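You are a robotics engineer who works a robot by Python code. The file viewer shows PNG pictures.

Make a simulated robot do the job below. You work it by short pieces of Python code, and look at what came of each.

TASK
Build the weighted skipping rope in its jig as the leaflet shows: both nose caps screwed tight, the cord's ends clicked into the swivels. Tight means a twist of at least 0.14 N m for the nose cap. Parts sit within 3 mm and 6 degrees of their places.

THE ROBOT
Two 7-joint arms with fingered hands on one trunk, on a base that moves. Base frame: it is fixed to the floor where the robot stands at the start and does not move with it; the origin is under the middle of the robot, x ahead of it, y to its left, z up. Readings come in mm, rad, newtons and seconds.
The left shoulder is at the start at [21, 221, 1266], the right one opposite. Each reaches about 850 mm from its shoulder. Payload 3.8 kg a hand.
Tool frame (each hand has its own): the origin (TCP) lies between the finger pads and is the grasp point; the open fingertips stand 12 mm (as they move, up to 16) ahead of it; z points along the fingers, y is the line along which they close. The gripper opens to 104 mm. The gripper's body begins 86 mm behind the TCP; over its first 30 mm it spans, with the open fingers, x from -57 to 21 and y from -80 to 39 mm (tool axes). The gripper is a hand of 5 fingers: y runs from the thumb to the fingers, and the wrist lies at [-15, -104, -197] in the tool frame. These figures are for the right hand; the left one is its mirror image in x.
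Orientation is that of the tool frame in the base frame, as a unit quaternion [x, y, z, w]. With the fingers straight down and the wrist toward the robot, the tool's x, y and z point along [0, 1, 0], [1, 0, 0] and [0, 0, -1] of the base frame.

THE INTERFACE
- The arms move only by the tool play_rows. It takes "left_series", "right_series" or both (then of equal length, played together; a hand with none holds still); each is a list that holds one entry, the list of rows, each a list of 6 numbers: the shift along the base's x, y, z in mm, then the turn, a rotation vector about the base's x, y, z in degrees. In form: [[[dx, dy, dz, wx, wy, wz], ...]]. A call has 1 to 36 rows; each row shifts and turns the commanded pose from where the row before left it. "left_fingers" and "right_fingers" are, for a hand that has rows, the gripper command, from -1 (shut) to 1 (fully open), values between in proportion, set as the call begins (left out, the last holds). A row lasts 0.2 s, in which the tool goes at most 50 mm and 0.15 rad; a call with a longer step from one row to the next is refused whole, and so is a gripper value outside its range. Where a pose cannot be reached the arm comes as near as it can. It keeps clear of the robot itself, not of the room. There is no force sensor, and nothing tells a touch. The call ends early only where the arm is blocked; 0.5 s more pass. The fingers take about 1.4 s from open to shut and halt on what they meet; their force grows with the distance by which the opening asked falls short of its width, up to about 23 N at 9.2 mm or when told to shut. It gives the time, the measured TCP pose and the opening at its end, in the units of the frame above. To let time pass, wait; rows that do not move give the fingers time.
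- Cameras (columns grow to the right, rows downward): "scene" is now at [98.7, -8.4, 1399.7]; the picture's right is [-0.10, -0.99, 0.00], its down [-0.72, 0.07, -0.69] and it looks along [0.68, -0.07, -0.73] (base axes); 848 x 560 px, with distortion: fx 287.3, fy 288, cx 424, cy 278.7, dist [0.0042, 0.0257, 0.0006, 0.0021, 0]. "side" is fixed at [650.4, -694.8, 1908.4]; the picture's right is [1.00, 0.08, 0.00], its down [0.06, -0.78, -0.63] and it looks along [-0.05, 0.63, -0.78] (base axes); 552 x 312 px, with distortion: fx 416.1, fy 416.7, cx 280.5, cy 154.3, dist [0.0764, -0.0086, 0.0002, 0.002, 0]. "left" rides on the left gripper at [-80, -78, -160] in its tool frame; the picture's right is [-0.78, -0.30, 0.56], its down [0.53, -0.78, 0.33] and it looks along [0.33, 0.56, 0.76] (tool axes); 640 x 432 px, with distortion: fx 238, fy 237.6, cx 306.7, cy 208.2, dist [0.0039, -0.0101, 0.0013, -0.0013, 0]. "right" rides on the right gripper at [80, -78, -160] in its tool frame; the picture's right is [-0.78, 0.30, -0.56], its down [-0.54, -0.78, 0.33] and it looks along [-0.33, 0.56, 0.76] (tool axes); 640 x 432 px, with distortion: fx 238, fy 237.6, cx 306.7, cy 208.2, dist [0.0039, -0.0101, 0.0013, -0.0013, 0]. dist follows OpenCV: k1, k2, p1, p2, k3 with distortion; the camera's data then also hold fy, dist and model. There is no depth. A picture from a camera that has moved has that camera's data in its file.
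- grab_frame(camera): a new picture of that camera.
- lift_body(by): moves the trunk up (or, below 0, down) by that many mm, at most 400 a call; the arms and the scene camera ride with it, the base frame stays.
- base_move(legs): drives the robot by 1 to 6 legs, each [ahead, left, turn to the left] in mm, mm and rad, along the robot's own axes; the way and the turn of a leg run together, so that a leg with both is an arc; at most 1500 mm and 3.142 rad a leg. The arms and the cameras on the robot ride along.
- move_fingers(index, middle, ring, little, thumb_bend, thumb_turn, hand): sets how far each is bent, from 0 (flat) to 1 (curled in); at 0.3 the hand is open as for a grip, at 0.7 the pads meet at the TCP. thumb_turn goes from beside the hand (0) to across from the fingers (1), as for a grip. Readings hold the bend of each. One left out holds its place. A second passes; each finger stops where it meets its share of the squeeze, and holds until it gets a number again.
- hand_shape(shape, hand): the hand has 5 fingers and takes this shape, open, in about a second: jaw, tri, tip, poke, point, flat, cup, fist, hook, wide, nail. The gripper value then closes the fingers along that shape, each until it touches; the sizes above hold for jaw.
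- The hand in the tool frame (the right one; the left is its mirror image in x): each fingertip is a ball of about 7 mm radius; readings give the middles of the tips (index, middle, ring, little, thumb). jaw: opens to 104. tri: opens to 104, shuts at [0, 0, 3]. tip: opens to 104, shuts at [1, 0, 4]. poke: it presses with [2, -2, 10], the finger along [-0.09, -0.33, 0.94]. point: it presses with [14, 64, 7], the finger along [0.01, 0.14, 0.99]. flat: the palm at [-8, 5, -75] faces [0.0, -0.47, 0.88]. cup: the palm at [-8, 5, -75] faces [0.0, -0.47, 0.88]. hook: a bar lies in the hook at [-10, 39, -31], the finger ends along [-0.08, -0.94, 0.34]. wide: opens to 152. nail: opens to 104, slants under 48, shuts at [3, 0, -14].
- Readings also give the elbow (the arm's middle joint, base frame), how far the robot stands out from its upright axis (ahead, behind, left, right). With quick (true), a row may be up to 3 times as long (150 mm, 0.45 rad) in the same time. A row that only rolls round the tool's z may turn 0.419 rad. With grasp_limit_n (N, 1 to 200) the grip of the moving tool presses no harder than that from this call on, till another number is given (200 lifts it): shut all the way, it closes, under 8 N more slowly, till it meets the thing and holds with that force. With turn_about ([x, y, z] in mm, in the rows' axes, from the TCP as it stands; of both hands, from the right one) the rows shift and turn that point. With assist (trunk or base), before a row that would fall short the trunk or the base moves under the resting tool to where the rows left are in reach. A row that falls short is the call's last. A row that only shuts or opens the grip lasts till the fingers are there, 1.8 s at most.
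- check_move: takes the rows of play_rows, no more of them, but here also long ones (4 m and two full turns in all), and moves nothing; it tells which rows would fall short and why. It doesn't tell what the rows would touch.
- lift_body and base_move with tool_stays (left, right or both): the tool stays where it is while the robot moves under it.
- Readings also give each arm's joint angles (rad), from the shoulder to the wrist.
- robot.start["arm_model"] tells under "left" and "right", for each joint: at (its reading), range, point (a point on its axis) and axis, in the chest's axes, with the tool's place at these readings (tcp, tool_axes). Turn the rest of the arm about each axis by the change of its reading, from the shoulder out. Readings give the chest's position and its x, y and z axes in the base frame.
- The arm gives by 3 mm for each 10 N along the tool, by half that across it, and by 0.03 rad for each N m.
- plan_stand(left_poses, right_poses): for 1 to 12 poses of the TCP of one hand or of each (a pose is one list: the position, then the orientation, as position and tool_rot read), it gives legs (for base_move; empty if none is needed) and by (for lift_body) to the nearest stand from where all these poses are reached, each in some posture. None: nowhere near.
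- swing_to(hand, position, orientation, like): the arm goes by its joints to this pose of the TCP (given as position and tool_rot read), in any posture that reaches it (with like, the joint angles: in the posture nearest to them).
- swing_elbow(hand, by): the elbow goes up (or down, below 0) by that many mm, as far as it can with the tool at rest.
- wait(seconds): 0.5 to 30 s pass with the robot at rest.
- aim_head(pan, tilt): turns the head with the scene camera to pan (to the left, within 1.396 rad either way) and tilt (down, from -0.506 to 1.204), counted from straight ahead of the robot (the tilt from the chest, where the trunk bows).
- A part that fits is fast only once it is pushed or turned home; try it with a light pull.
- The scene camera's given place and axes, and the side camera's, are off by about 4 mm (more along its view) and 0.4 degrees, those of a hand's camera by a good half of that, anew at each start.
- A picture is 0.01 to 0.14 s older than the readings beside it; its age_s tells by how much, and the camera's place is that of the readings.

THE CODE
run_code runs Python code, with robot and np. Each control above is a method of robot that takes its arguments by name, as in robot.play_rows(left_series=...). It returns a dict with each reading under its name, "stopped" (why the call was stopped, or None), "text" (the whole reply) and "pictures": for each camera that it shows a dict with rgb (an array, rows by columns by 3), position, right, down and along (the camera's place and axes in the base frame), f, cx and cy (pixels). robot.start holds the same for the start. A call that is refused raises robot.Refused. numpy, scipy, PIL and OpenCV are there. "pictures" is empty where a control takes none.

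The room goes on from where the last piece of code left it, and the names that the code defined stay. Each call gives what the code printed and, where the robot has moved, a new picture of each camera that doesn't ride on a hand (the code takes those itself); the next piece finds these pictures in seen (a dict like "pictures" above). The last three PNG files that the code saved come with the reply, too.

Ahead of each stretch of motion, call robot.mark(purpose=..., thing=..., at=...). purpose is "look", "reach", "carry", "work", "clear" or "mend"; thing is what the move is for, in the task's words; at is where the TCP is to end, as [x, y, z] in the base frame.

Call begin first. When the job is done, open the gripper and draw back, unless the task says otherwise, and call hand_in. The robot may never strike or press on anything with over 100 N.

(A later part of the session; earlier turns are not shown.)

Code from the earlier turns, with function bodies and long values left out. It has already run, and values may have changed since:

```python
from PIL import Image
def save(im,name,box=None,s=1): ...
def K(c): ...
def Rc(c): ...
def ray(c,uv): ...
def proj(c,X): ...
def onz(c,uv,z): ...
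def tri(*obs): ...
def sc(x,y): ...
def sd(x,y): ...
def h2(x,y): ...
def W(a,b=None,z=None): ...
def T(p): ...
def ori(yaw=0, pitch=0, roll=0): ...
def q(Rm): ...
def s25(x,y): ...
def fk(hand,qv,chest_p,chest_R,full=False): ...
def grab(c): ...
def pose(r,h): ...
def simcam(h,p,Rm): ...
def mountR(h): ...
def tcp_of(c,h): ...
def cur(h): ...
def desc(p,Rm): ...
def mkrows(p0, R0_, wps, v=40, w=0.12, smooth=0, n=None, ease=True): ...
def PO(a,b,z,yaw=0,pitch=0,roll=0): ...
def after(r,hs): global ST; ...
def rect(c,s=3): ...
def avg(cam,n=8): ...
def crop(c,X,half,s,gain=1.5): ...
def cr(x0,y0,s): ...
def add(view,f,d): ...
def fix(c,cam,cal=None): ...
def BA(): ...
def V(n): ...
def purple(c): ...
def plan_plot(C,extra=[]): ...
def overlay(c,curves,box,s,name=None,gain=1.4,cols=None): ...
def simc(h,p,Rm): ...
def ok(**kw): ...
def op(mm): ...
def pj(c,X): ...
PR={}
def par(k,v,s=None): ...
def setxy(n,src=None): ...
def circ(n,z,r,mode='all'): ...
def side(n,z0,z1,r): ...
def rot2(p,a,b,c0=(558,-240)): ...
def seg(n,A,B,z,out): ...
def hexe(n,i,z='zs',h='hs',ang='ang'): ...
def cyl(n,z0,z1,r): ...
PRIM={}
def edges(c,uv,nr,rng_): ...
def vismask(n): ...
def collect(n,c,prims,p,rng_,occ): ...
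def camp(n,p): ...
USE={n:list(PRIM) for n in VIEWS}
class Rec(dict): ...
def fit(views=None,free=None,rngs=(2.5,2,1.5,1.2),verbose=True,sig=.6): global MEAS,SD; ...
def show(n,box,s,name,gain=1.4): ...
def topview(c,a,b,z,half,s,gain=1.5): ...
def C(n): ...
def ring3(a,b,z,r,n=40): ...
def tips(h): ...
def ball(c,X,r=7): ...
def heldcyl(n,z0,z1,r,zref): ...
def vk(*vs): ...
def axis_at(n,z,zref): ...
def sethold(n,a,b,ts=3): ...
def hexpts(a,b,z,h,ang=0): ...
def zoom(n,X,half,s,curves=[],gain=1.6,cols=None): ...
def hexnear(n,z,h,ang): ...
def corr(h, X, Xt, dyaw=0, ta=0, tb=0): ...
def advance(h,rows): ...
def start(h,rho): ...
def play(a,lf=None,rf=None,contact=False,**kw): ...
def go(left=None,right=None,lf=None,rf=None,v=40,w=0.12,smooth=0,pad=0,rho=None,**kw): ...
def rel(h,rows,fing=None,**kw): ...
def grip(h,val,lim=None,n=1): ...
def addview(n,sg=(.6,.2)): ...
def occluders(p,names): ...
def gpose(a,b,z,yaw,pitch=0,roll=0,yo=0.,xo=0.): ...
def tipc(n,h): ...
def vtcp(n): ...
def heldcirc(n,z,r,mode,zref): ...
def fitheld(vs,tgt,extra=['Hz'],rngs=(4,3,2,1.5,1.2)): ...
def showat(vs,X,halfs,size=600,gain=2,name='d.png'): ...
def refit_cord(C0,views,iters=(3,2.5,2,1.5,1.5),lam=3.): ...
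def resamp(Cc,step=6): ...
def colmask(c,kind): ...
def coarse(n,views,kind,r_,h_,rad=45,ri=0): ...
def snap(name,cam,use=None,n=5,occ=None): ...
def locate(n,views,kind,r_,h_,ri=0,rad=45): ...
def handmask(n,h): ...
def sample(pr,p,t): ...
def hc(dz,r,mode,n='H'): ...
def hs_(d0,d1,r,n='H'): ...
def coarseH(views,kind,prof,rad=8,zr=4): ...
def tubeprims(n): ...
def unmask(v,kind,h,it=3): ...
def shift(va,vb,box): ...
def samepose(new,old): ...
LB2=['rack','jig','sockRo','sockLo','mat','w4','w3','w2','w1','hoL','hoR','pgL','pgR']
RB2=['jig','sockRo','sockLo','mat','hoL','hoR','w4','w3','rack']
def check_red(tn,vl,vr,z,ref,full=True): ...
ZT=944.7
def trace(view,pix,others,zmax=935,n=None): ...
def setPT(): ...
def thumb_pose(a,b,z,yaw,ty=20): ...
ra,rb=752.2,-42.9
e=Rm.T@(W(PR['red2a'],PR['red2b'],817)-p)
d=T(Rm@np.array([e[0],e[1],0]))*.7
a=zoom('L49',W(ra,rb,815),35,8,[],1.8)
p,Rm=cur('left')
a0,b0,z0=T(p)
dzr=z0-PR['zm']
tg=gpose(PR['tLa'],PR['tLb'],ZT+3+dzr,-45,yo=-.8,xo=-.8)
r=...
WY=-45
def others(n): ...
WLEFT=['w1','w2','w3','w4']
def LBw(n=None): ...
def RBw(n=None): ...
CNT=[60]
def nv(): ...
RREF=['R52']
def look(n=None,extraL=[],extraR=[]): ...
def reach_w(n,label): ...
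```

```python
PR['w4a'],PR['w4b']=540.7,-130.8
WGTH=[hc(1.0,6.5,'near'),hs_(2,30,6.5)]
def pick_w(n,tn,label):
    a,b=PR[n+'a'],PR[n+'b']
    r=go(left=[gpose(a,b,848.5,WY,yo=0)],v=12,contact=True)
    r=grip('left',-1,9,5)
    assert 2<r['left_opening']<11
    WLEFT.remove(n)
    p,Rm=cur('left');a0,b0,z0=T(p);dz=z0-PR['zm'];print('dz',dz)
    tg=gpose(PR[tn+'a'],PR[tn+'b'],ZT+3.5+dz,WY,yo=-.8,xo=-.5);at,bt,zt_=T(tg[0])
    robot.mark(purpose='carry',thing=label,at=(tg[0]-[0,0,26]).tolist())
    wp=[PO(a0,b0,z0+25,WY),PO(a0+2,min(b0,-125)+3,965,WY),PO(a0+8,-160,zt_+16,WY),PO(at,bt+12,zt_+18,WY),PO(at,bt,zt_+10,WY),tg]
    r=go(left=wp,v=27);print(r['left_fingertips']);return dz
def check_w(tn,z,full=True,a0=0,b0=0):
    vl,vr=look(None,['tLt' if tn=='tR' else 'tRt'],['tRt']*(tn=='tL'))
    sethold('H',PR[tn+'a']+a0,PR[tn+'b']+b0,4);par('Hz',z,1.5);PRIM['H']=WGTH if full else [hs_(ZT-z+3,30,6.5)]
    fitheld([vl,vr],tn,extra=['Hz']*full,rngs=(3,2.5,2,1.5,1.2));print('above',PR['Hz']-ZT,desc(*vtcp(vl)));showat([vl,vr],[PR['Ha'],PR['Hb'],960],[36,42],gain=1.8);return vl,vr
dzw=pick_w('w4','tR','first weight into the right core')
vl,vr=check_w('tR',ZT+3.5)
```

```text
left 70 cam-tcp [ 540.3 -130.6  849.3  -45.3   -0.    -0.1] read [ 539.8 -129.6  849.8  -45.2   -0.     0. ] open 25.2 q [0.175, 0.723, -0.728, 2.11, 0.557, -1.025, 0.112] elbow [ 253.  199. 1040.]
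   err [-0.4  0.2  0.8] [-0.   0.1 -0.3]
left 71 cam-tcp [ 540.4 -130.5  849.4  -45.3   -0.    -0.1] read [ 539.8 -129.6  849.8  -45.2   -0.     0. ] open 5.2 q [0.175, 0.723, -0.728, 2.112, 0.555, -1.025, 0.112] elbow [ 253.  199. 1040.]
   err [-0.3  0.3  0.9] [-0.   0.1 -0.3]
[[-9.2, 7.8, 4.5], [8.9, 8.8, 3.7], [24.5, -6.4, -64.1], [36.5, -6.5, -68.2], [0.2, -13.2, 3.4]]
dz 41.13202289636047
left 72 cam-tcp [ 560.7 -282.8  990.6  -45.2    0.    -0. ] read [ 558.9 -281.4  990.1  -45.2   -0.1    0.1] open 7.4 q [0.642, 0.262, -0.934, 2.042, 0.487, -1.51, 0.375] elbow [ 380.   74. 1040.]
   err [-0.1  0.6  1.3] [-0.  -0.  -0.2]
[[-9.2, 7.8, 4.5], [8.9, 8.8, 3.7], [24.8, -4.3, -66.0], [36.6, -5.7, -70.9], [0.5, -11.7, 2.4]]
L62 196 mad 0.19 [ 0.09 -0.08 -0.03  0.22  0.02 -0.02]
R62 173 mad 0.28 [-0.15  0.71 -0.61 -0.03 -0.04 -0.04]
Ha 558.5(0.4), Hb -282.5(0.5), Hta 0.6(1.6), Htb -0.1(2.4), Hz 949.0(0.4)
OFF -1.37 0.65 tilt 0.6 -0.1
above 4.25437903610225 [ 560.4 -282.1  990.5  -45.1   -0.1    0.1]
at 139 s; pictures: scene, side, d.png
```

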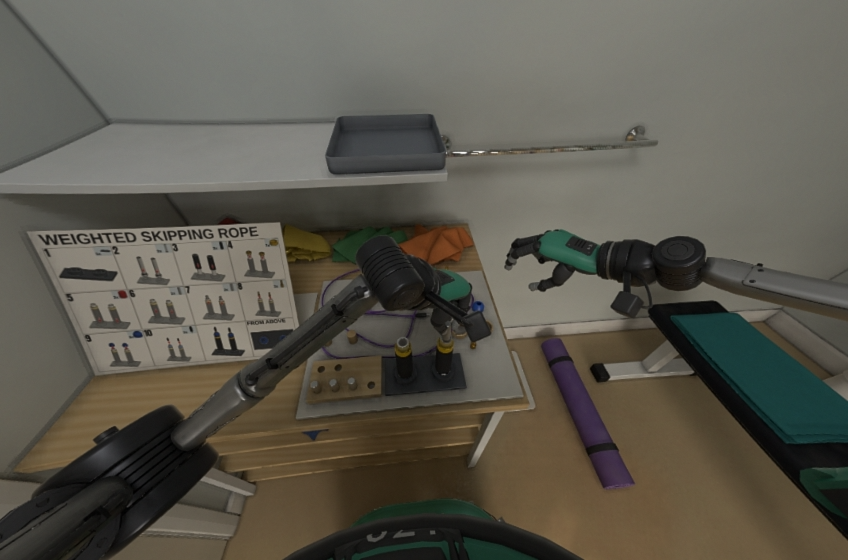

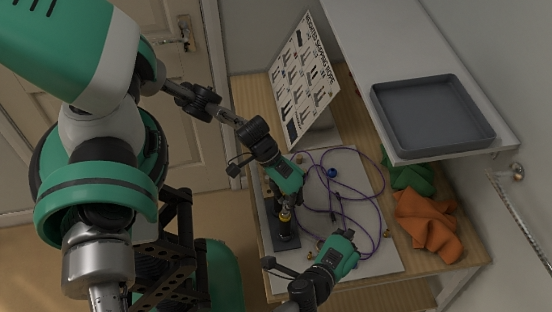

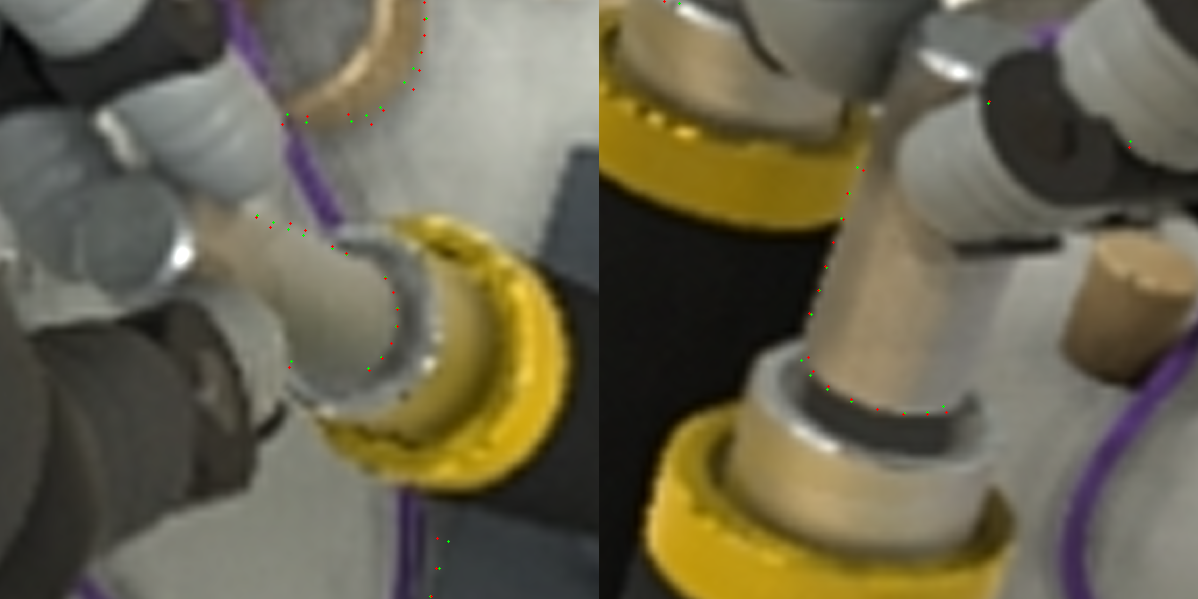

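```python
def insert_w(tn,label):
    da,db=PR[tn+'a']-PR['Ha'],PR[tn+'b']-PR['Hb'];h=PR['Hz']-ZT;z0=desc(*vtcp('L%d'%CNT[0]))[2]
    r=rel('left',[[da*.9,db*.9,-(h-3)*.5],[0,0,-(h-3)*.5-1],[0,0,-3],[0,0,-3.5]],contact=True)
    vl,vr=check_w(tn,ZT-4.5,False);dz=desc(*vtcp(vl))[2]-z0;print('moved',dz,'wanted',-(h+4.5))
    if abs(dz+h+4.5)>1.8 or np.hypot(PR['Ha']-PR[tn+'a'],PR['Hb']-PR[tn+'b'])>1.6: print('CHECK');return False
    r=rel('left',[[0,0,-7],[0,0,-8],[0,0,-4]],contact=True)
    robot.mark(purpose='clear',thing=label,at=W(PR[tn+'a'],PR[tn+'b'],975).tolist())
    r=grip('left',op(26));vl,vr=look()
    X=W(PR[tn+'a'],PR[tn+'b'],944);save(np.hstack([zoom(vl,X,35,8,[],1.8),zoom(vr,X,35,8,[],1.8)]),'c.png');return True
insert_w('tR','first weight')
```

```text
left 73 cam-tcp [ 560.2 -282.6  982.1  -45.2   -0.     0. ] read [ 561.2 -281.9  981.5  -45.2   -0.     0. ] open 6.1 q [0.63, 0.267, -0.941, 2.032, 0.476, -1.487, 0.372] elbow [ 377.   75. 1034.]
   err [-1.7  1.2  1.4] [ 0.1  0.  -0.2]
L63 185 mad 0.21 [-0.18  0.17  0.66 -0.03  0.18  0.02]
R63 162 mad 0.27 [-0.14  0.69 -0.59 -0.03 -0.05 -0.04]
Ha 559.4(0.9), Hb -283.7(0.9), Hta 0.1(3.1), Htb -0.9(2.3)
OFF -0.46 -0.61 tilt 0.1 -0.9
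above -4.5 [ 561.2 -282.4  982.   -45.1    0.1    0.2]
moved -8.5 wanted -8.75437903610225
left 74 cam-tcp [ 562.3 -283.2  961.9  -45.1    0.1   -0. ] read [ 561.3 -282.4  962.8  -45.2   -0.     0. ] open 6.1 q [0.602, 0.281, -0.958, 2.011, 0.454, -1.436, 0.365] elbow [ 369.   77. 1031.]
   err [0.4 0.6 0.3] [-0.1 -0.1 -0.1]
left 75 cam-tcp [ 562.2 -283.3  963.8  -45.2    0.     0. ] read [ 561.3 -282.1  962.9  -45.2   -0.     0. ] open 24.8 q [0.604, 0.279, -0.958, 2.011, 0.456, -1.438, 0.363] elbow [ 369.   77. 1031.]
   err [0.3 0.4 2.1] [ 0.  -0.  -0.2]
[[-9.1, 20.6, 3.7], [8.3, 20.5, 3.9], [23.9, -6.9, -56.3], [36.7, -7.9, -62.4], [0.3, -20.7, 3.1]]
at 143 s; pictures: scene, side, d.png, c.png
```

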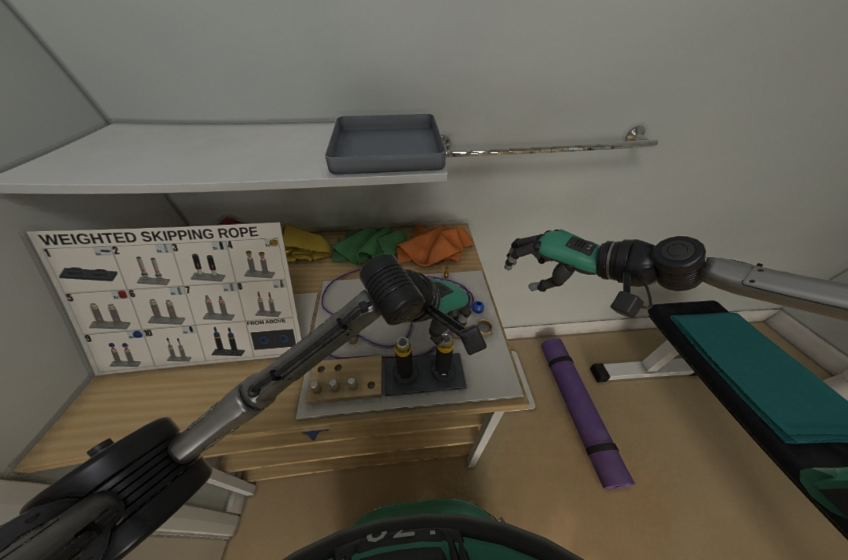

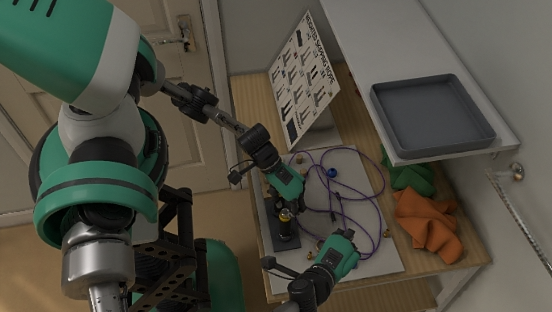

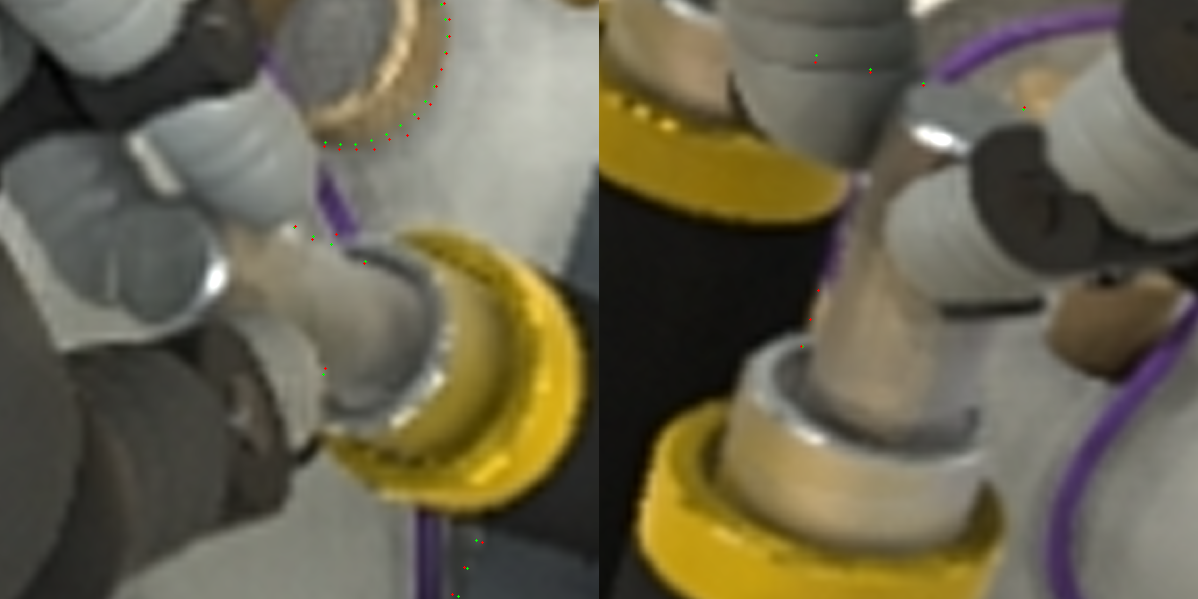

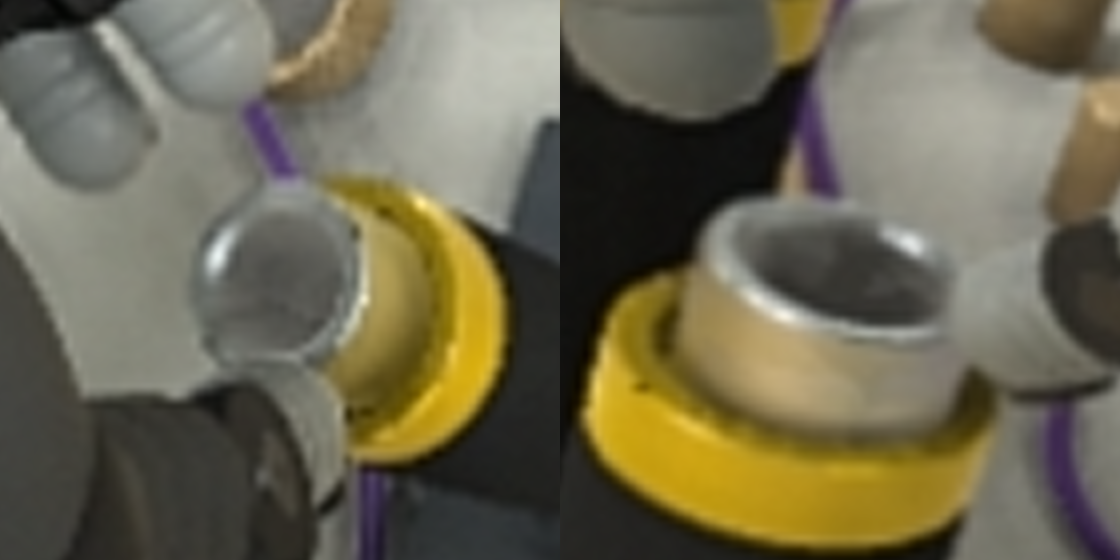

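```python
def fetch_w(n,tn,l1,l2):
    a,b=PR[n+'a'],PR[n+'b'];p,Rm=cur('left');a0,b0,z0=T(p)
    tg=gpose(a,b,848.2,WY,yo=0)
    robot.mark(purpose='reach',thing=l1,at=tg[0].tolist())
    wp=[PO(a0,b0+2,max(z0+10,974),WY)]+([PO(a0-8,-215,984,WY)] if b0<-240 else [])+[PO(a+5,b-25,965,WY),PO(a,b,905,WY),PO(a,b,872,WY),tg]
    r=go(left=wp,v=28,lf=op(26),contact=True)
    vl,vr=look(n);p,Rm=vtcp(vl);e=Rm.T@(W(a,b,845)-p);print('grip offset',e.round(1),desc(p,Rm))
    a_=zoom(vl,W(a,b,845),45,6,[ring3(a,b,852.5,6.5,20)],1.6);save(a_,'c.png')
    assert np.hypot(e[0],e[1])<3
    d=T(Rm@np.array([e[0],e[1],0]))*.6
    r=rel('left',[[d[0],d[1],0]]+[[0,0,0]]*4,-1,contact=True,grasp_limit_n=9);print(r['left_fingertips'])
    assert 2<r['left_opening']<11
    WLEFT.remove(n)
    p,Rm=cur('left');a0,b0,z0=T(p);dz=z0-PR['zm'];print('dz',dz)
    tg=gpose(PR[tn+'a'],PR[tn+'b'],ZT+3+dz,WY,yo=-1.2,xo=-.8);at,bt,zt_=T(tg[0])
    robot.mark(purpose='carry',thing=l2,at=(tg[0]-[0,0,26]).tolist())
    wp=[PO(a0,b0,z0+28,WY),PO(a0+4,b0*.6-130*.4,960,WY),PO(a0+10,-160,zt_+16,WY),PO(at,bt+12,zt_+18,WY),PO(at,bt,zt_+10,WY),tg]
    r=go(left=wp,v=28);print(r['left_fingertips']);return check_w(tn,ZT+3.5)
vl,vr=fetch_w('w3','tL','second weight','second weight into the left core')
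```

```text
left 76 cam-tcp [539.4 -95.  850.5 -45.3   0.   -0. ] read [539.7 -92.4 850.5 -45.2  -0.    0. ] open 24.8 q [0.14, 0.843, -0.675, 2.133, 0.654, -0.953, 0.077] elbow [ 246.  228. 1063.]
   err [-1.1 -0.7  2.3] [-0.   0.  -0.3]
grip offset [0.5 0.8 5.9] [539.5 -94.1 850.9 -45.2  -0.1   0.1]
left 77 cam-tcp [541.5 -94.5 849.1 -45.2  -0.1  -0.2] read [539.8 -92.9 849.3 -45.2  -0.    0. ] open 6.2 q [0.14, 0.845, -0.675, 2.131, 0.656, -0.949, 0.075] elbow [ 246.  228. 1063.]
   err [ 0.4 -0.1  0.9] [-0.1  0.2 -0.2]
[[-8.7, 9.7, 4.5], [8.4, 9.0, 3.5], [25.1, -7.1, -63.8], [36.4, -6.8, -69.3], [-0.2, -10.7, 3.5]]
dz 40.86298516499926
left 78 cam-tcp [ 560.8 -203.6  989.7  -45.2    0.    -0. ] read [ 559.6 -201.   989.6  -45.2   -0.     0. ] open 6.4 q [0.567, 0.51, -0.806, 2.197, 0.634, -1.457, 0.309] elbow [ 352.  145. 1048.]
   err [-0.2 -0.3  1.2] [-0.  -0.  -0.2]
[[-8.7, 9.7, 4.5], [8.4, 9.0, 3.5], [24.5, -3.9, -66.3], [36.8, -5.0, -70.9], [1.1, -10.9, 2.1]]
L66 287 mad 0.16 [-0.46  0.25 -1.04  0.14  0.05 -0.06]
R66 174 mad 0.23 [-0.15  0.68 -0.61 -0.07 -0.04 -0.06]
Ha 559.6(0.3), Hb -203.3(0.6), Hta 0.8(1.1), Htb -1.4(1.9), Hz 949.2(0.4)
OFF 0.01 -0.28 tilt 0.8 -1.4
above 4.536137446535577 [ 560.4 -202.5  990.7  -45.1   -0.1    0.1]
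at 151 s; pictures: scene, side, c.png, d.png
```

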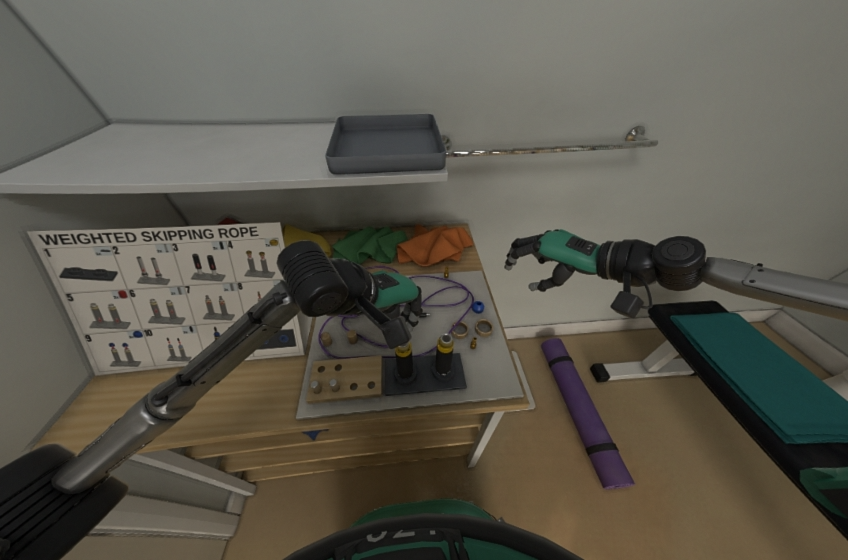

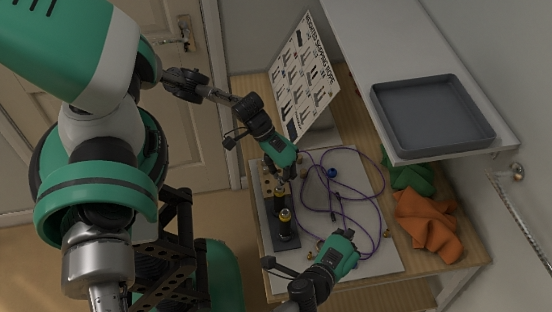

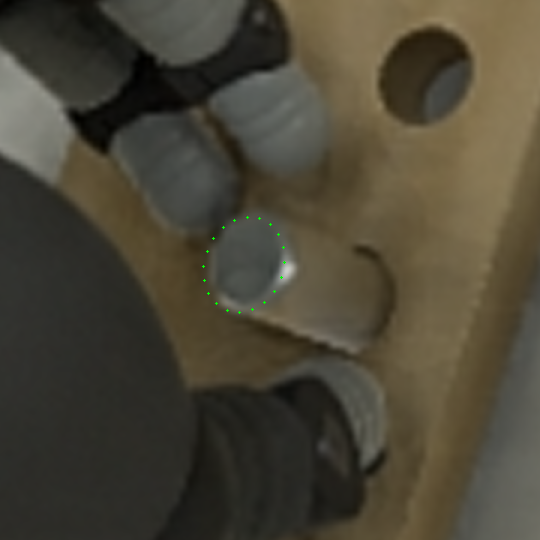

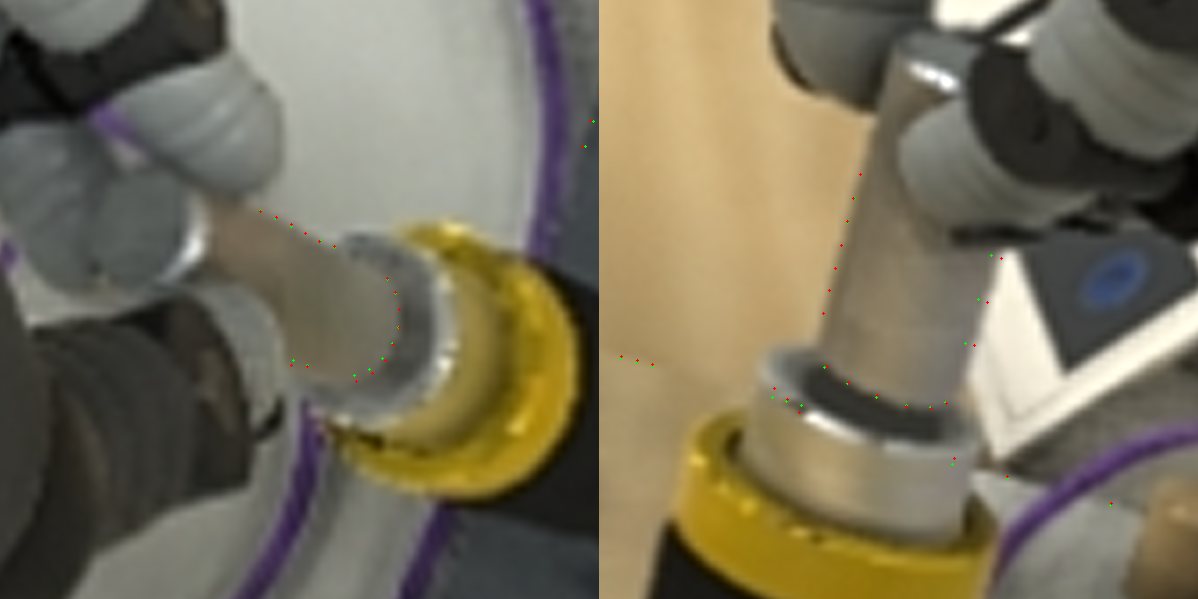

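```python
if insert_w('tL','second weight'):
    Image.open('c.png').save('e.png')
    vl,vr=fetch_w('w2','tR','third weight','third weight into the right core')
```

```text
left 79 cam-tcp [ 560.4 -203.5  980.2  -45.1   -0.1   -0.1] read [ 561.7 -203.   981.3  -45.2   -0.     0. ] open 6.4 q [0.553, 0.513, -0.813, 2.189, 0.621, -1.435, 0.304] elbow [ 349.  145. 1045.]
   err [-0.6 -0.5  0.6] [-0.   0.1 -0.1]
L67 266 mad 0.16 [-0.71 -0.28 -1.74 -0.03  0.23 -0.09]
R67 173 mad 0.25 [-0.15  0.76 -0.59 -0.06 -0.04 -0.06]
Ha 559.9(0.7), Hb -204.2(1.1), Hta 0.7(2.0), Htb -0.8(2.8)
OFF 0.34 -1.11 tilt 0.7 -0.8
above -4.5 [ 560.5 -203.1  982.5  -45.1    0.1    0.2]
moved -8.200000000000045 wanted -9.036137446535577
left 80 cam-tcp [ 561.3 -203.4  961.6  -45.2    0.    -0. ] read [ 560.3 -202.7  962.3  -45.2   -0.     0. ] open 6.4 q [0.518, 0.525, -0.833, 2.169, 0.592, -1.384, 0.293] elbow [ 340.  147. 1040.]
   err [ 0.3 -0.3  1. ] [-0.   0.  -0.2]
left 81 cam-tcp [ 561.5 -203.4  961.8  -45.2    0.    -0. ] read [ 560.4 -202.7  962.5  -45.2   -0.     0. ] open 25.9 q [0.518, 0.525, -0.833, 2.169, 0.592, -1.384, 0.293] elbow [ 340.  147. 1040.]
   err [ 0.5 -0.4  1.2] [-0.  -0.  -0.2]
[[-7.8, 19.8, 3.7], [9.1, 19.7, 3.7], [25.6, -6.6, -56.2], [36.1, -8.2, -62.2], [0.3, -20.5, 3.3]]
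left 82 cam-tcp [540.1 -59.2 849.  -45.2  -0.   -0. ] read [540.2 -58.9 849.3 -45.2  -0.    0. ] open 25.9 q [0.093, 0.951, -0.616, 2.135, 0.756, -0.876, 0.023] elbow [ 234.  247. 1088.]
   err [-0.5 -0.6  0.8] [ 0.   0.  -0.2]
grip offset [ 0.7 -0.1  4.9] [540.1 -59.1 849.9 -45.2  -0.1   0. ]
left 83 cam-tcp [540.6 -58.4 849.4 -45.1  -0.   -0. ] read [538.7 -57.6 850.3 -45.2  -0.    0. ] open 5.2 q [0.093, 0.953, -0.616, 2.135, 0.757, -0.874, 0.023] elbow [ 234.  247. 1088.]
   err [-0.3 -0.1  1.2] [-0.   0.1 -0.1]
[[-9.4, 7.4, 3.2], [9.6, 8.9, 3.3], [24.9, -6.3, -61.8], [36.7, -8.4, -68.0], [-0.5, -12.0, 3.2]]
dz 41.16495346471686
left 84 cam-tcp [ 560.8 -283.8  989.   -45.1   -0.1   -0.1] read [ 559.8 -282.6  989.3  -45.2   -0.1    0.1] open 5.2 q [0.677, 0.283, -0.965, 2.04, 0.51, -1.492, 0.408] elbow [ 389.   78. 1046.]
   err [-0.5 -0.5  0.1] [ 0.   0.2 -0.1]
[[-9.4, 7.4, 3.2], [9.6, 8.9, 3.3], [24.4, -3.6, -65.7], [37.7, -6.2, -70.9], [-0.5, -12.0, 3.2]]
L70 194 mad 0.18 [-0.1  -0.32 -0.69  0.1   0.19 -0.01]
R70 155 mad 0.25 [-0.1   0.84 -0.62 -0.06 -0.04 -0.04]
Ha 559.6(0.4), Hb -283.3(0.5), Hta -1.0(1.5), Htb -1.5(2.0), Hz 948.8(0.4)
OFF -0.30 -0.23 tilt -1.0 -1.5
above 4.146551114822955 [ 560.9 -283.4  990.   -45.    -0.1    0.1]
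at 163 s; pictures: scene, side, e.png, c.png, d.png
```

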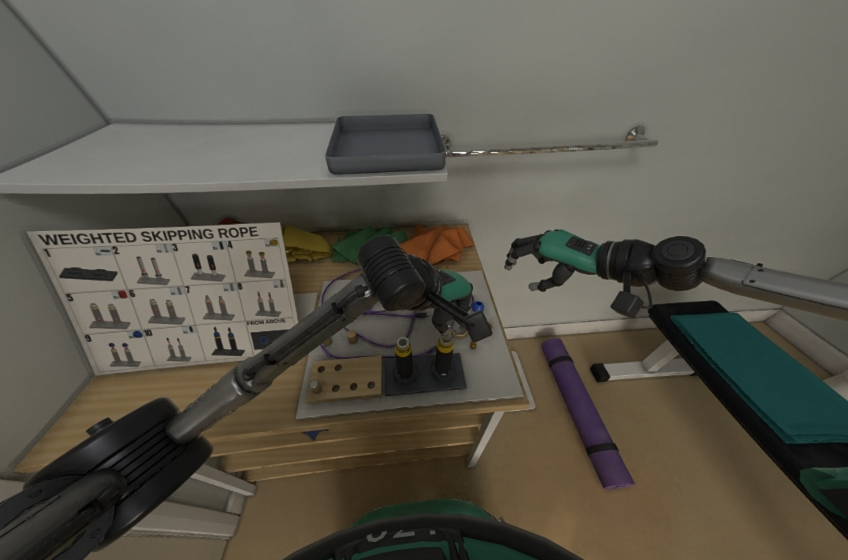

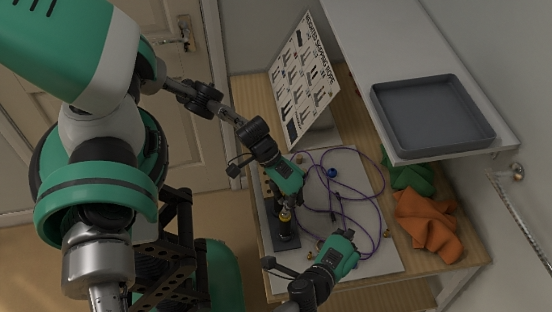

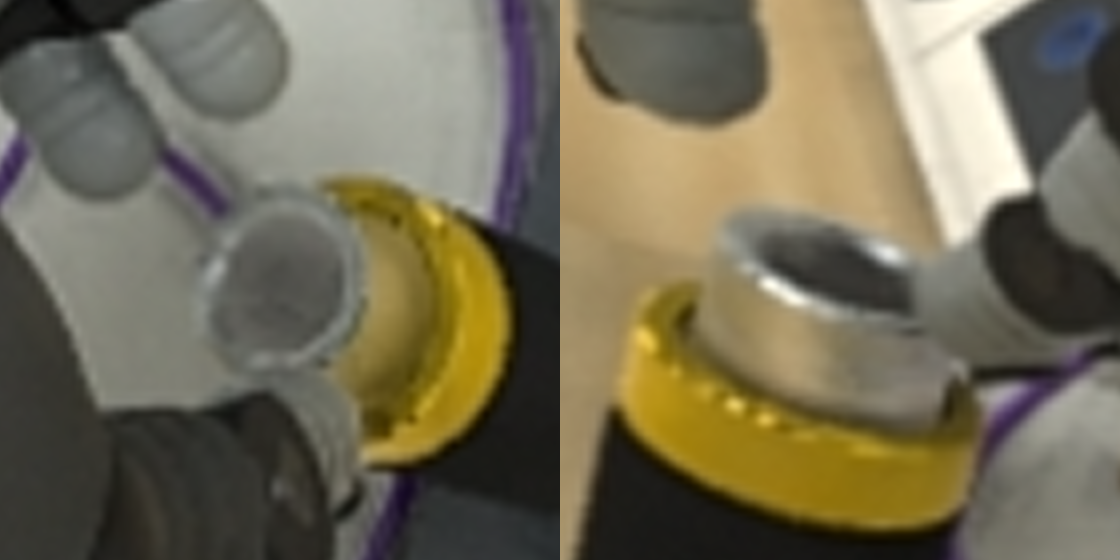

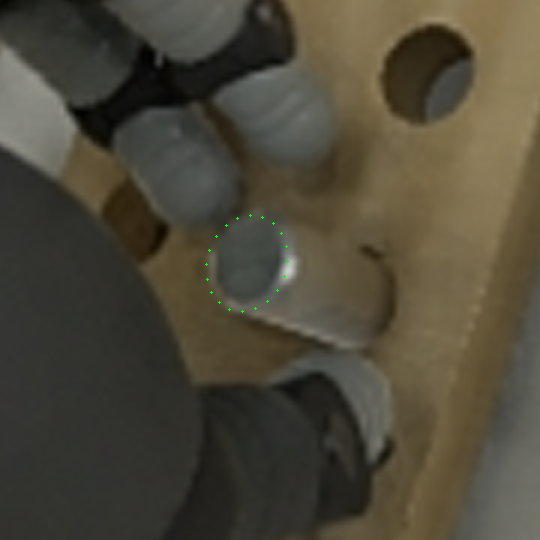

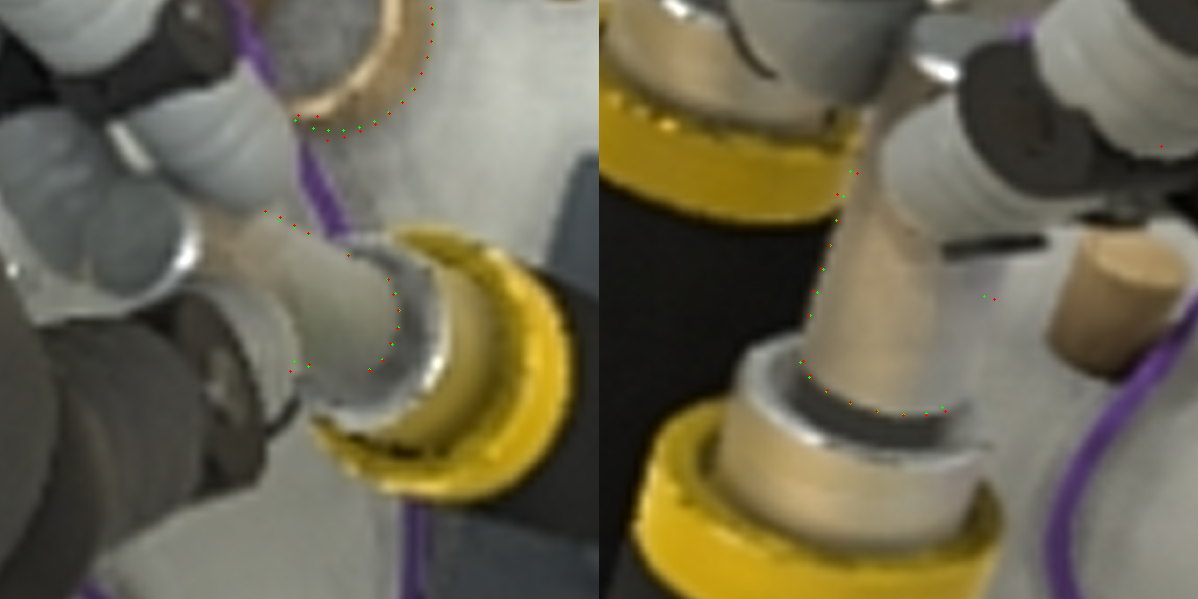

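```python
r=insert_w('tR','third weight')
print(r)
import inspect
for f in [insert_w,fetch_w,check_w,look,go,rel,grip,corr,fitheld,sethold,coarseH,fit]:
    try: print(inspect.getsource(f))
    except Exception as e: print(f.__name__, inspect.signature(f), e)
```

```text
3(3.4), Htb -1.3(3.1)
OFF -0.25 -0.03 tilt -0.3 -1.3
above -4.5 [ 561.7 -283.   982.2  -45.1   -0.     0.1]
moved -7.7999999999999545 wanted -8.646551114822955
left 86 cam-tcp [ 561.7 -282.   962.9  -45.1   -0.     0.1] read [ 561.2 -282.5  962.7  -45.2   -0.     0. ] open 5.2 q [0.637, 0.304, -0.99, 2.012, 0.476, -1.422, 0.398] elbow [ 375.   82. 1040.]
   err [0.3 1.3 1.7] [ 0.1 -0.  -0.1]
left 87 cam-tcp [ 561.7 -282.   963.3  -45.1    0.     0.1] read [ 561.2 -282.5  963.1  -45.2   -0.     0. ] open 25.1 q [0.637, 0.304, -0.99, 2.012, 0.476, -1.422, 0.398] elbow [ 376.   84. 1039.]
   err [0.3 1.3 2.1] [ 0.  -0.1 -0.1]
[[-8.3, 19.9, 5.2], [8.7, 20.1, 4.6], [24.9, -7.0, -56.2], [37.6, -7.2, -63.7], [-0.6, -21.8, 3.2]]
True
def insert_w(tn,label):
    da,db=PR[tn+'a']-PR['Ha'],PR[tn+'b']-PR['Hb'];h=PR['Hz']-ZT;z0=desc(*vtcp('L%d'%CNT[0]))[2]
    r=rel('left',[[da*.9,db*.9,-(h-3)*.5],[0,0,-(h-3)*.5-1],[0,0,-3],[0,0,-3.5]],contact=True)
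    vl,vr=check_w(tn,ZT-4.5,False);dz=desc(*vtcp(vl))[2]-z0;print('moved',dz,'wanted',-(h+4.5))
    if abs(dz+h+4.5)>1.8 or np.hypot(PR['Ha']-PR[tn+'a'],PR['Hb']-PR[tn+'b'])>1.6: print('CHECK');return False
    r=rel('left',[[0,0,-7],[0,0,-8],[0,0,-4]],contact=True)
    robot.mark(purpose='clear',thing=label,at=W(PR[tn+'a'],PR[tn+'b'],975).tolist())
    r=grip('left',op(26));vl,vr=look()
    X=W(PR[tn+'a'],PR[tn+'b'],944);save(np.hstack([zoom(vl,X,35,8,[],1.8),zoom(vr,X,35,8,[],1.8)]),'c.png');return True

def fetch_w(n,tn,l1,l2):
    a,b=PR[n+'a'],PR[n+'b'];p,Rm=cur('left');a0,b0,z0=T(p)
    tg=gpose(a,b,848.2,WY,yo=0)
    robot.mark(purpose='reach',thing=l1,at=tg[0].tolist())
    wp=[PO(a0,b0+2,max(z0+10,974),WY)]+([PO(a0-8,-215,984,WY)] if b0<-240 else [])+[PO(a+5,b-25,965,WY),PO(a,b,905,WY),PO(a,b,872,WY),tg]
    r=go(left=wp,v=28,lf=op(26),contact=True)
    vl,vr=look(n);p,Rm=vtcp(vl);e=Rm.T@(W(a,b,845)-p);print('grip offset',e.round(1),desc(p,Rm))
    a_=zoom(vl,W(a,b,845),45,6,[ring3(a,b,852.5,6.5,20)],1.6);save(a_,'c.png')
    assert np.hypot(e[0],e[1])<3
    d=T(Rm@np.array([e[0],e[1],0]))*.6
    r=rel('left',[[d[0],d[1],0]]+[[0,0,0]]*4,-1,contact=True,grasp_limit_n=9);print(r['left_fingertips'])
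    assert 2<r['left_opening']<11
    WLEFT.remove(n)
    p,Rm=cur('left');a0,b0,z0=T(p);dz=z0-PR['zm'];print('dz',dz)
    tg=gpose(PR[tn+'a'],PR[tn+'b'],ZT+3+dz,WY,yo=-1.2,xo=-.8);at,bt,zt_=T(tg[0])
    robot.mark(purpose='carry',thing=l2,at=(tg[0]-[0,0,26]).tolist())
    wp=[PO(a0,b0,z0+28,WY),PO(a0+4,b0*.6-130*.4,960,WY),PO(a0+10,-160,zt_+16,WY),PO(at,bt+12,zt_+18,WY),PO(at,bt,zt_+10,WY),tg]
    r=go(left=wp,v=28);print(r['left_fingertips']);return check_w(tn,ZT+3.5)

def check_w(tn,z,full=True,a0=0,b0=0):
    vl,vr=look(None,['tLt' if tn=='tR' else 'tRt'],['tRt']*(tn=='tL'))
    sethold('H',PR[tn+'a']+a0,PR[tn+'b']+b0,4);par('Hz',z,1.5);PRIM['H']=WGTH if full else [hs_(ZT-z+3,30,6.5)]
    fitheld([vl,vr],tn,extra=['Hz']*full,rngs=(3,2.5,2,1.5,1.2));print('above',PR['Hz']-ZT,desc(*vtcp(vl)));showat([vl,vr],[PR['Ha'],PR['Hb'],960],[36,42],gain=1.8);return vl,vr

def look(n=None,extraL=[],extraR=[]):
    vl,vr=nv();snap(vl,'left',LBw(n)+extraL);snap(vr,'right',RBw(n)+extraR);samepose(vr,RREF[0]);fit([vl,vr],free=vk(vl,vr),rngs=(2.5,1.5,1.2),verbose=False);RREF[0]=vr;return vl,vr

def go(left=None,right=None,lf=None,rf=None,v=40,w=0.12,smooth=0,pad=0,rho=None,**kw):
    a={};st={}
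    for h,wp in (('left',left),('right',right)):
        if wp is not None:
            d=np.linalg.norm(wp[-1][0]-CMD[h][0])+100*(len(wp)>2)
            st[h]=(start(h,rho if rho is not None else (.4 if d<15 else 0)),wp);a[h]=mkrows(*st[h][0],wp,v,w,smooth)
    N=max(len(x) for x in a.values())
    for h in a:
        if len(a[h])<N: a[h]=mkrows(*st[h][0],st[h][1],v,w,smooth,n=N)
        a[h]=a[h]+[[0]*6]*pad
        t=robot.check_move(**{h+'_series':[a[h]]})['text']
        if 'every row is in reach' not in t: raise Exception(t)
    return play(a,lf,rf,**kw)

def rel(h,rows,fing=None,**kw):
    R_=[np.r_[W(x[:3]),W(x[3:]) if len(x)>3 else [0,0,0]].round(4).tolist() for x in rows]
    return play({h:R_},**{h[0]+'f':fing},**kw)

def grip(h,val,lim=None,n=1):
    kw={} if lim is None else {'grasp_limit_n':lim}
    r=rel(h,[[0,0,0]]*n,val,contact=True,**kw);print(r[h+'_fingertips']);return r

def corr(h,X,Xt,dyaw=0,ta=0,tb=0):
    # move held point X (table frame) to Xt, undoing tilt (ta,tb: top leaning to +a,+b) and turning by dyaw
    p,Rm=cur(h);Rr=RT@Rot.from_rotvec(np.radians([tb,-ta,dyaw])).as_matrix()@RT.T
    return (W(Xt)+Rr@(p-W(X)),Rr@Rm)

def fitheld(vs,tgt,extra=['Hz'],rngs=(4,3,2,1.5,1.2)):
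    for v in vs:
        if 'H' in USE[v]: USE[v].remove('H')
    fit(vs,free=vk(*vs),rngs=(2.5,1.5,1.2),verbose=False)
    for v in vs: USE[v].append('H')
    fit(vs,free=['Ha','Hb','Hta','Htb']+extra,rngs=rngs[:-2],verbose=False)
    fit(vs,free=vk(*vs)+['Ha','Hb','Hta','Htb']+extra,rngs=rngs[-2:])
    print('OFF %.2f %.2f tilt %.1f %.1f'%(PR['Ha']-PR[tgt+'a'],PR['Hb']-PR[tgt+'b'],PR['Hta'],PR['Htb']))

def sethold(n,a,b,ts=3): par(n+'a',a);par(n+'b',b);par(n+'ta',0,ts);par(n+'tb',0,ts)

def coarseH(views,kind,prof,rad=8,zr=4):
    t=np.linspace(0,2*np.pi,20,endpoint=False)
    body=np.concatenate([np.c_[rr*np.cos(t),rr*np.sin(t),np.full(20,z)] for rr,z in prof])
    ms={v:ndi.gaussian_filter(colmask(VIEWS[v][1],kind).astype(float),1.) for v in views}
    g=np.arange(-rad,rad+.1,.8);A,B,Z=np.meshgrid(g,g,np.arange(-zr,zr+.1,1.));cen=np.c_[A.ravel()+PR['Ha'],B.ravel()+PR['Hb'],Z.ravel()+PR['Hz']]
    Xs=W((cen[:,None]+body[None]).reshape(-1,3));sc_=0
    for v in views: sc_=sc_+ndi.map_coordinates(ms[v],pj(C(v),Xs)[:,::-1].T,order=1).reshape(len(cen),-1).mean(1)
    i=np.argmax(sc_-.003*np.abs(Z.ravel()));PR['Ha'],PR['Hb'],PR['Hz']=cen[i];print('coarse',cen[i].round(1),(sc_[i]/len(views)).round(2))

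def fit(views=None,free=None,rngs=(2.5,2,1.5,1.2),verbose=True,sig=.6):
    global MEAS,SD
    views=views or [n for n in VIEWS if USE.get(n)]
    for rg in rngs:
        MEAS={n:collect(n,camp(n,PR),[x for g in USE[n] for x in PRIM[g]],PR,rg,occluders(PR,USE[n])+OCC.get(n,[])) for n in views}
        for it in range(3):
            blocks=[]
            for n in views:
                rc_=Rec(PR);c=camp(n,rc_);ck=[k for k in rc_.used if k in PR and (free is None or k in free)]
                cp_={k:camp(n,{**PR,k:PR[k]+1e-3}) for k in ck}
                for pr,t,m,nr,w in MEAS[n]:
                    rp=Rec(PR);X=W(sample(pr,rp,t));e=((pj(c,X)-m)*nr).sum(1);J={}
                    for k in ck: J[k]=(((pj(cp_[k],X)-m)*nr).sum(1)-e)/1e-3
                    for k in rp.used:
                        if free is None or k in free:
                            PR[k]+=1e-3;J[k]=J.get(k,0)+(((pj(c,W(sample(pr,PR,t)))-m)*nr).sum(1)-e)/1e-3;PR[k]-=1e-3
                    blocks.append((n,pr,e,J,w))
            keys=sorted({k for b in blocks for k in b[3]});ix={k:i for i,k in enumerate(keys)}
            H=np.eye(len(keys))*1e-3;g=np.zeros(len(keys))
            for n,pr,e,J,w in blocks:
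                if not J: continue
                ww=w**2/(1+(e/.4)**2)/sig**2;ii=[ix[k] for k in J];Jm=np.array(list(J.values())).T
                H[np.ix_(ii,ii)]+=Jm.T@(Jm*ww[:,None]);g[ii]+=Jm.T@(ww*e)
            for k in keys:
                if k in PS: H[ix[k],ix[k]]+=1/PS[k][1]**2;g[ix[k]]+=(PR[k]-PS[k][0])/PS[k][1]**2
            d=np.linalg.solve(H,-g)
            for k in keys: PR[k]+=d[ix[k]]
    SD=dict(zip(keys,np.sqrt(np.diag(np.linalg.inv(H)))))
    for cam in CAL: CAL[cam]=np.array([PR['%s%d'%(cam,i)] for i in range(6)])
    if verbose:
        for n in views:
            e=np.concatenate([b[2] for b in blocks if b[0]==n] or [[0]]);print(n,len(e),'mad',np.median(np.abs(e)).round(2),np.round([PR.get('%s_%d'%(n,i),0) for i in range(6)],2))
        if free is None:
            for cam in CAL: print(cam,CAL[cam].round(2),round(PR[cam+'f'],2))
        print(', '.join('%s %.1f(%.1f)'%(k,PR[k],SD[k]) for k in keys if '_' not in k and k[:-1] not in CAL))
at 166 s; pictures: scene, side, d.png, c.png
```

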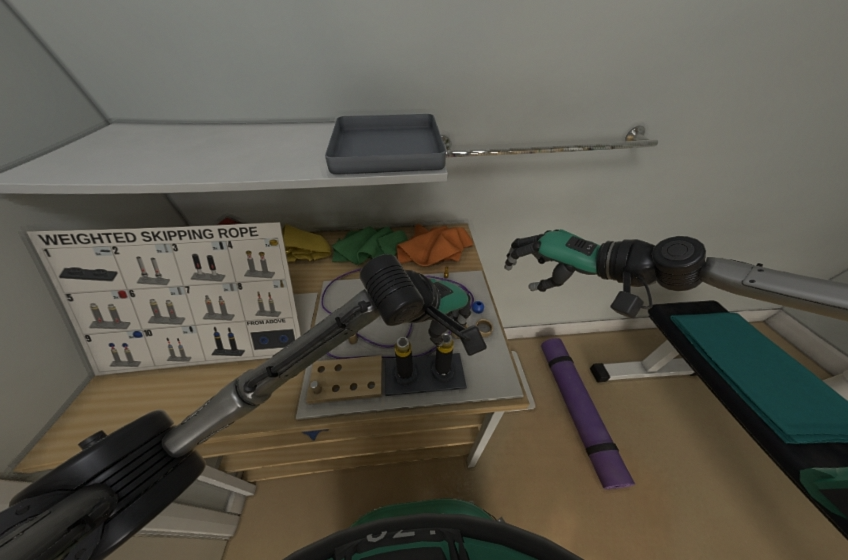

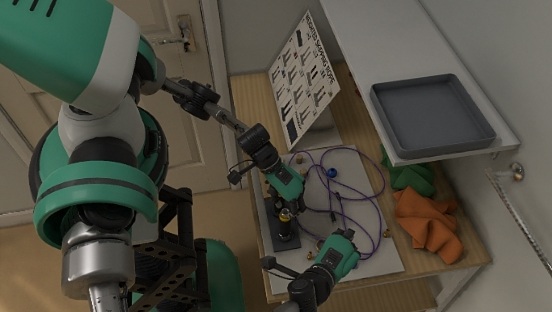

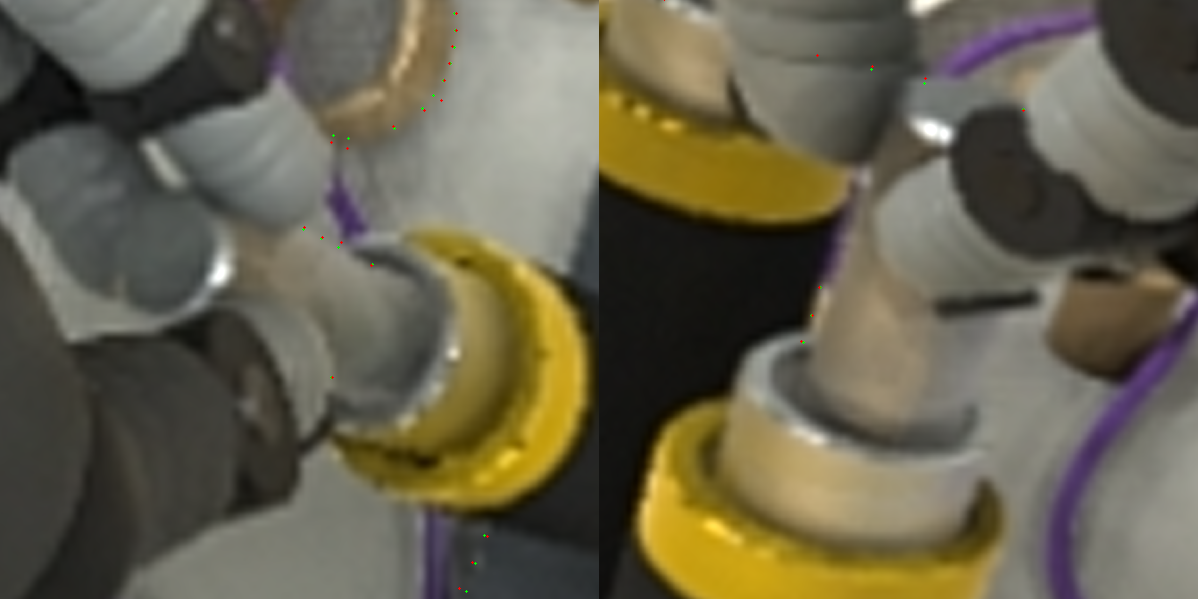

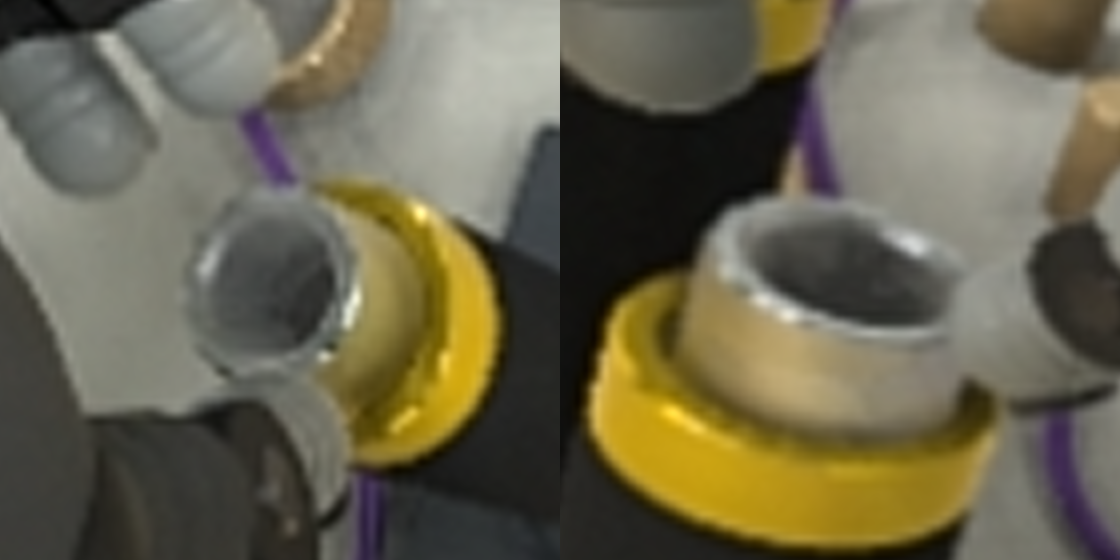

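```python
vl,vr=fetch_w('w1','tL','fourth weight','fourth weight into the left core')
```

```text
left 88 cam-tcp [539.8 -22.8 849.6 -45.2  -0.1  -0.1] read [539.1 -22.4 850.3 -45.2  -0.1   0.1] open 25.1 q [0.051, 1.07, -0.567, 2.124, 0.878, -0.785, -0.038] elbow [ 230.  269. 1113.]
   err [-0.9 -0.1  1.4] [ 0.   0.2 -0.2]
grip offset [ 0.3 -0.6  5.7] [540.9 -23.3 850.7 -45.3   0.1   0.1]
left 89 cam-tcp [540.3 -23.5 849.3 -45.2   0.1  -0. ] read [540.3 -20.7 851.2 -45.2  -0.    0. ] open 4.1 q [0.049, 1.072, -0.565, 2.126, 0.88, -0.784, -0.038] elbow [ 228.  268. 1111.]
   err [-0.3 -1.2  1.1] [-0.1 -0.1 -0.2]
[[-9.3, 6.8, 3.2], [8.8, 9.9, 3.9], [25.2, -7.2, -63.3], [35.8, -7.1, -67.8], [-0.1, -11.5, 3.0]]
dz 41.069230636050975
left 90 cam-tcp [ 559.5 -201.9  990.2  -45.1   -0.2   -0. ] read [ 558.9 -202.3  990.5  -45.2   -0.1    0.1] open 4.2 q [0.597, 0.534, -0.834, 2.203, 0.651, -1.442, 0.337] elbow [ 360.  151. 1055.]
   err [-1.5  1.4  1.5] [ 0.1  0.1 -0.1]
[[-9.8, 4.5, 2.8], [9.1, 10.7, 3.5], [25.3, -3.8, -65.4], [37.0, -4.8, -70.4], [0.0, -11.7, 2.7]]
L74 267 mad 0.15 [ 0.06 -0.59 -0.83  0.01  0.08 -0.09]
R74 187 mad 0.24 [-0.12  0.91 -0.64 -0.07 -0.04 -0.04]
Ha 558.8(0.3), Hb -202.1(0.6), Hta 2.0(1.2), Htb -0.4(2.3), Hz 948.5(0.4)
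OFF -0.71 0.98 tilt 2.0 -0.4
above 3.753597153709734 [ 559.2 -202.2  991.2  -45.2   -0.2    0.1]
at 175 s; pictures: scene, side, c.png, d.png
```

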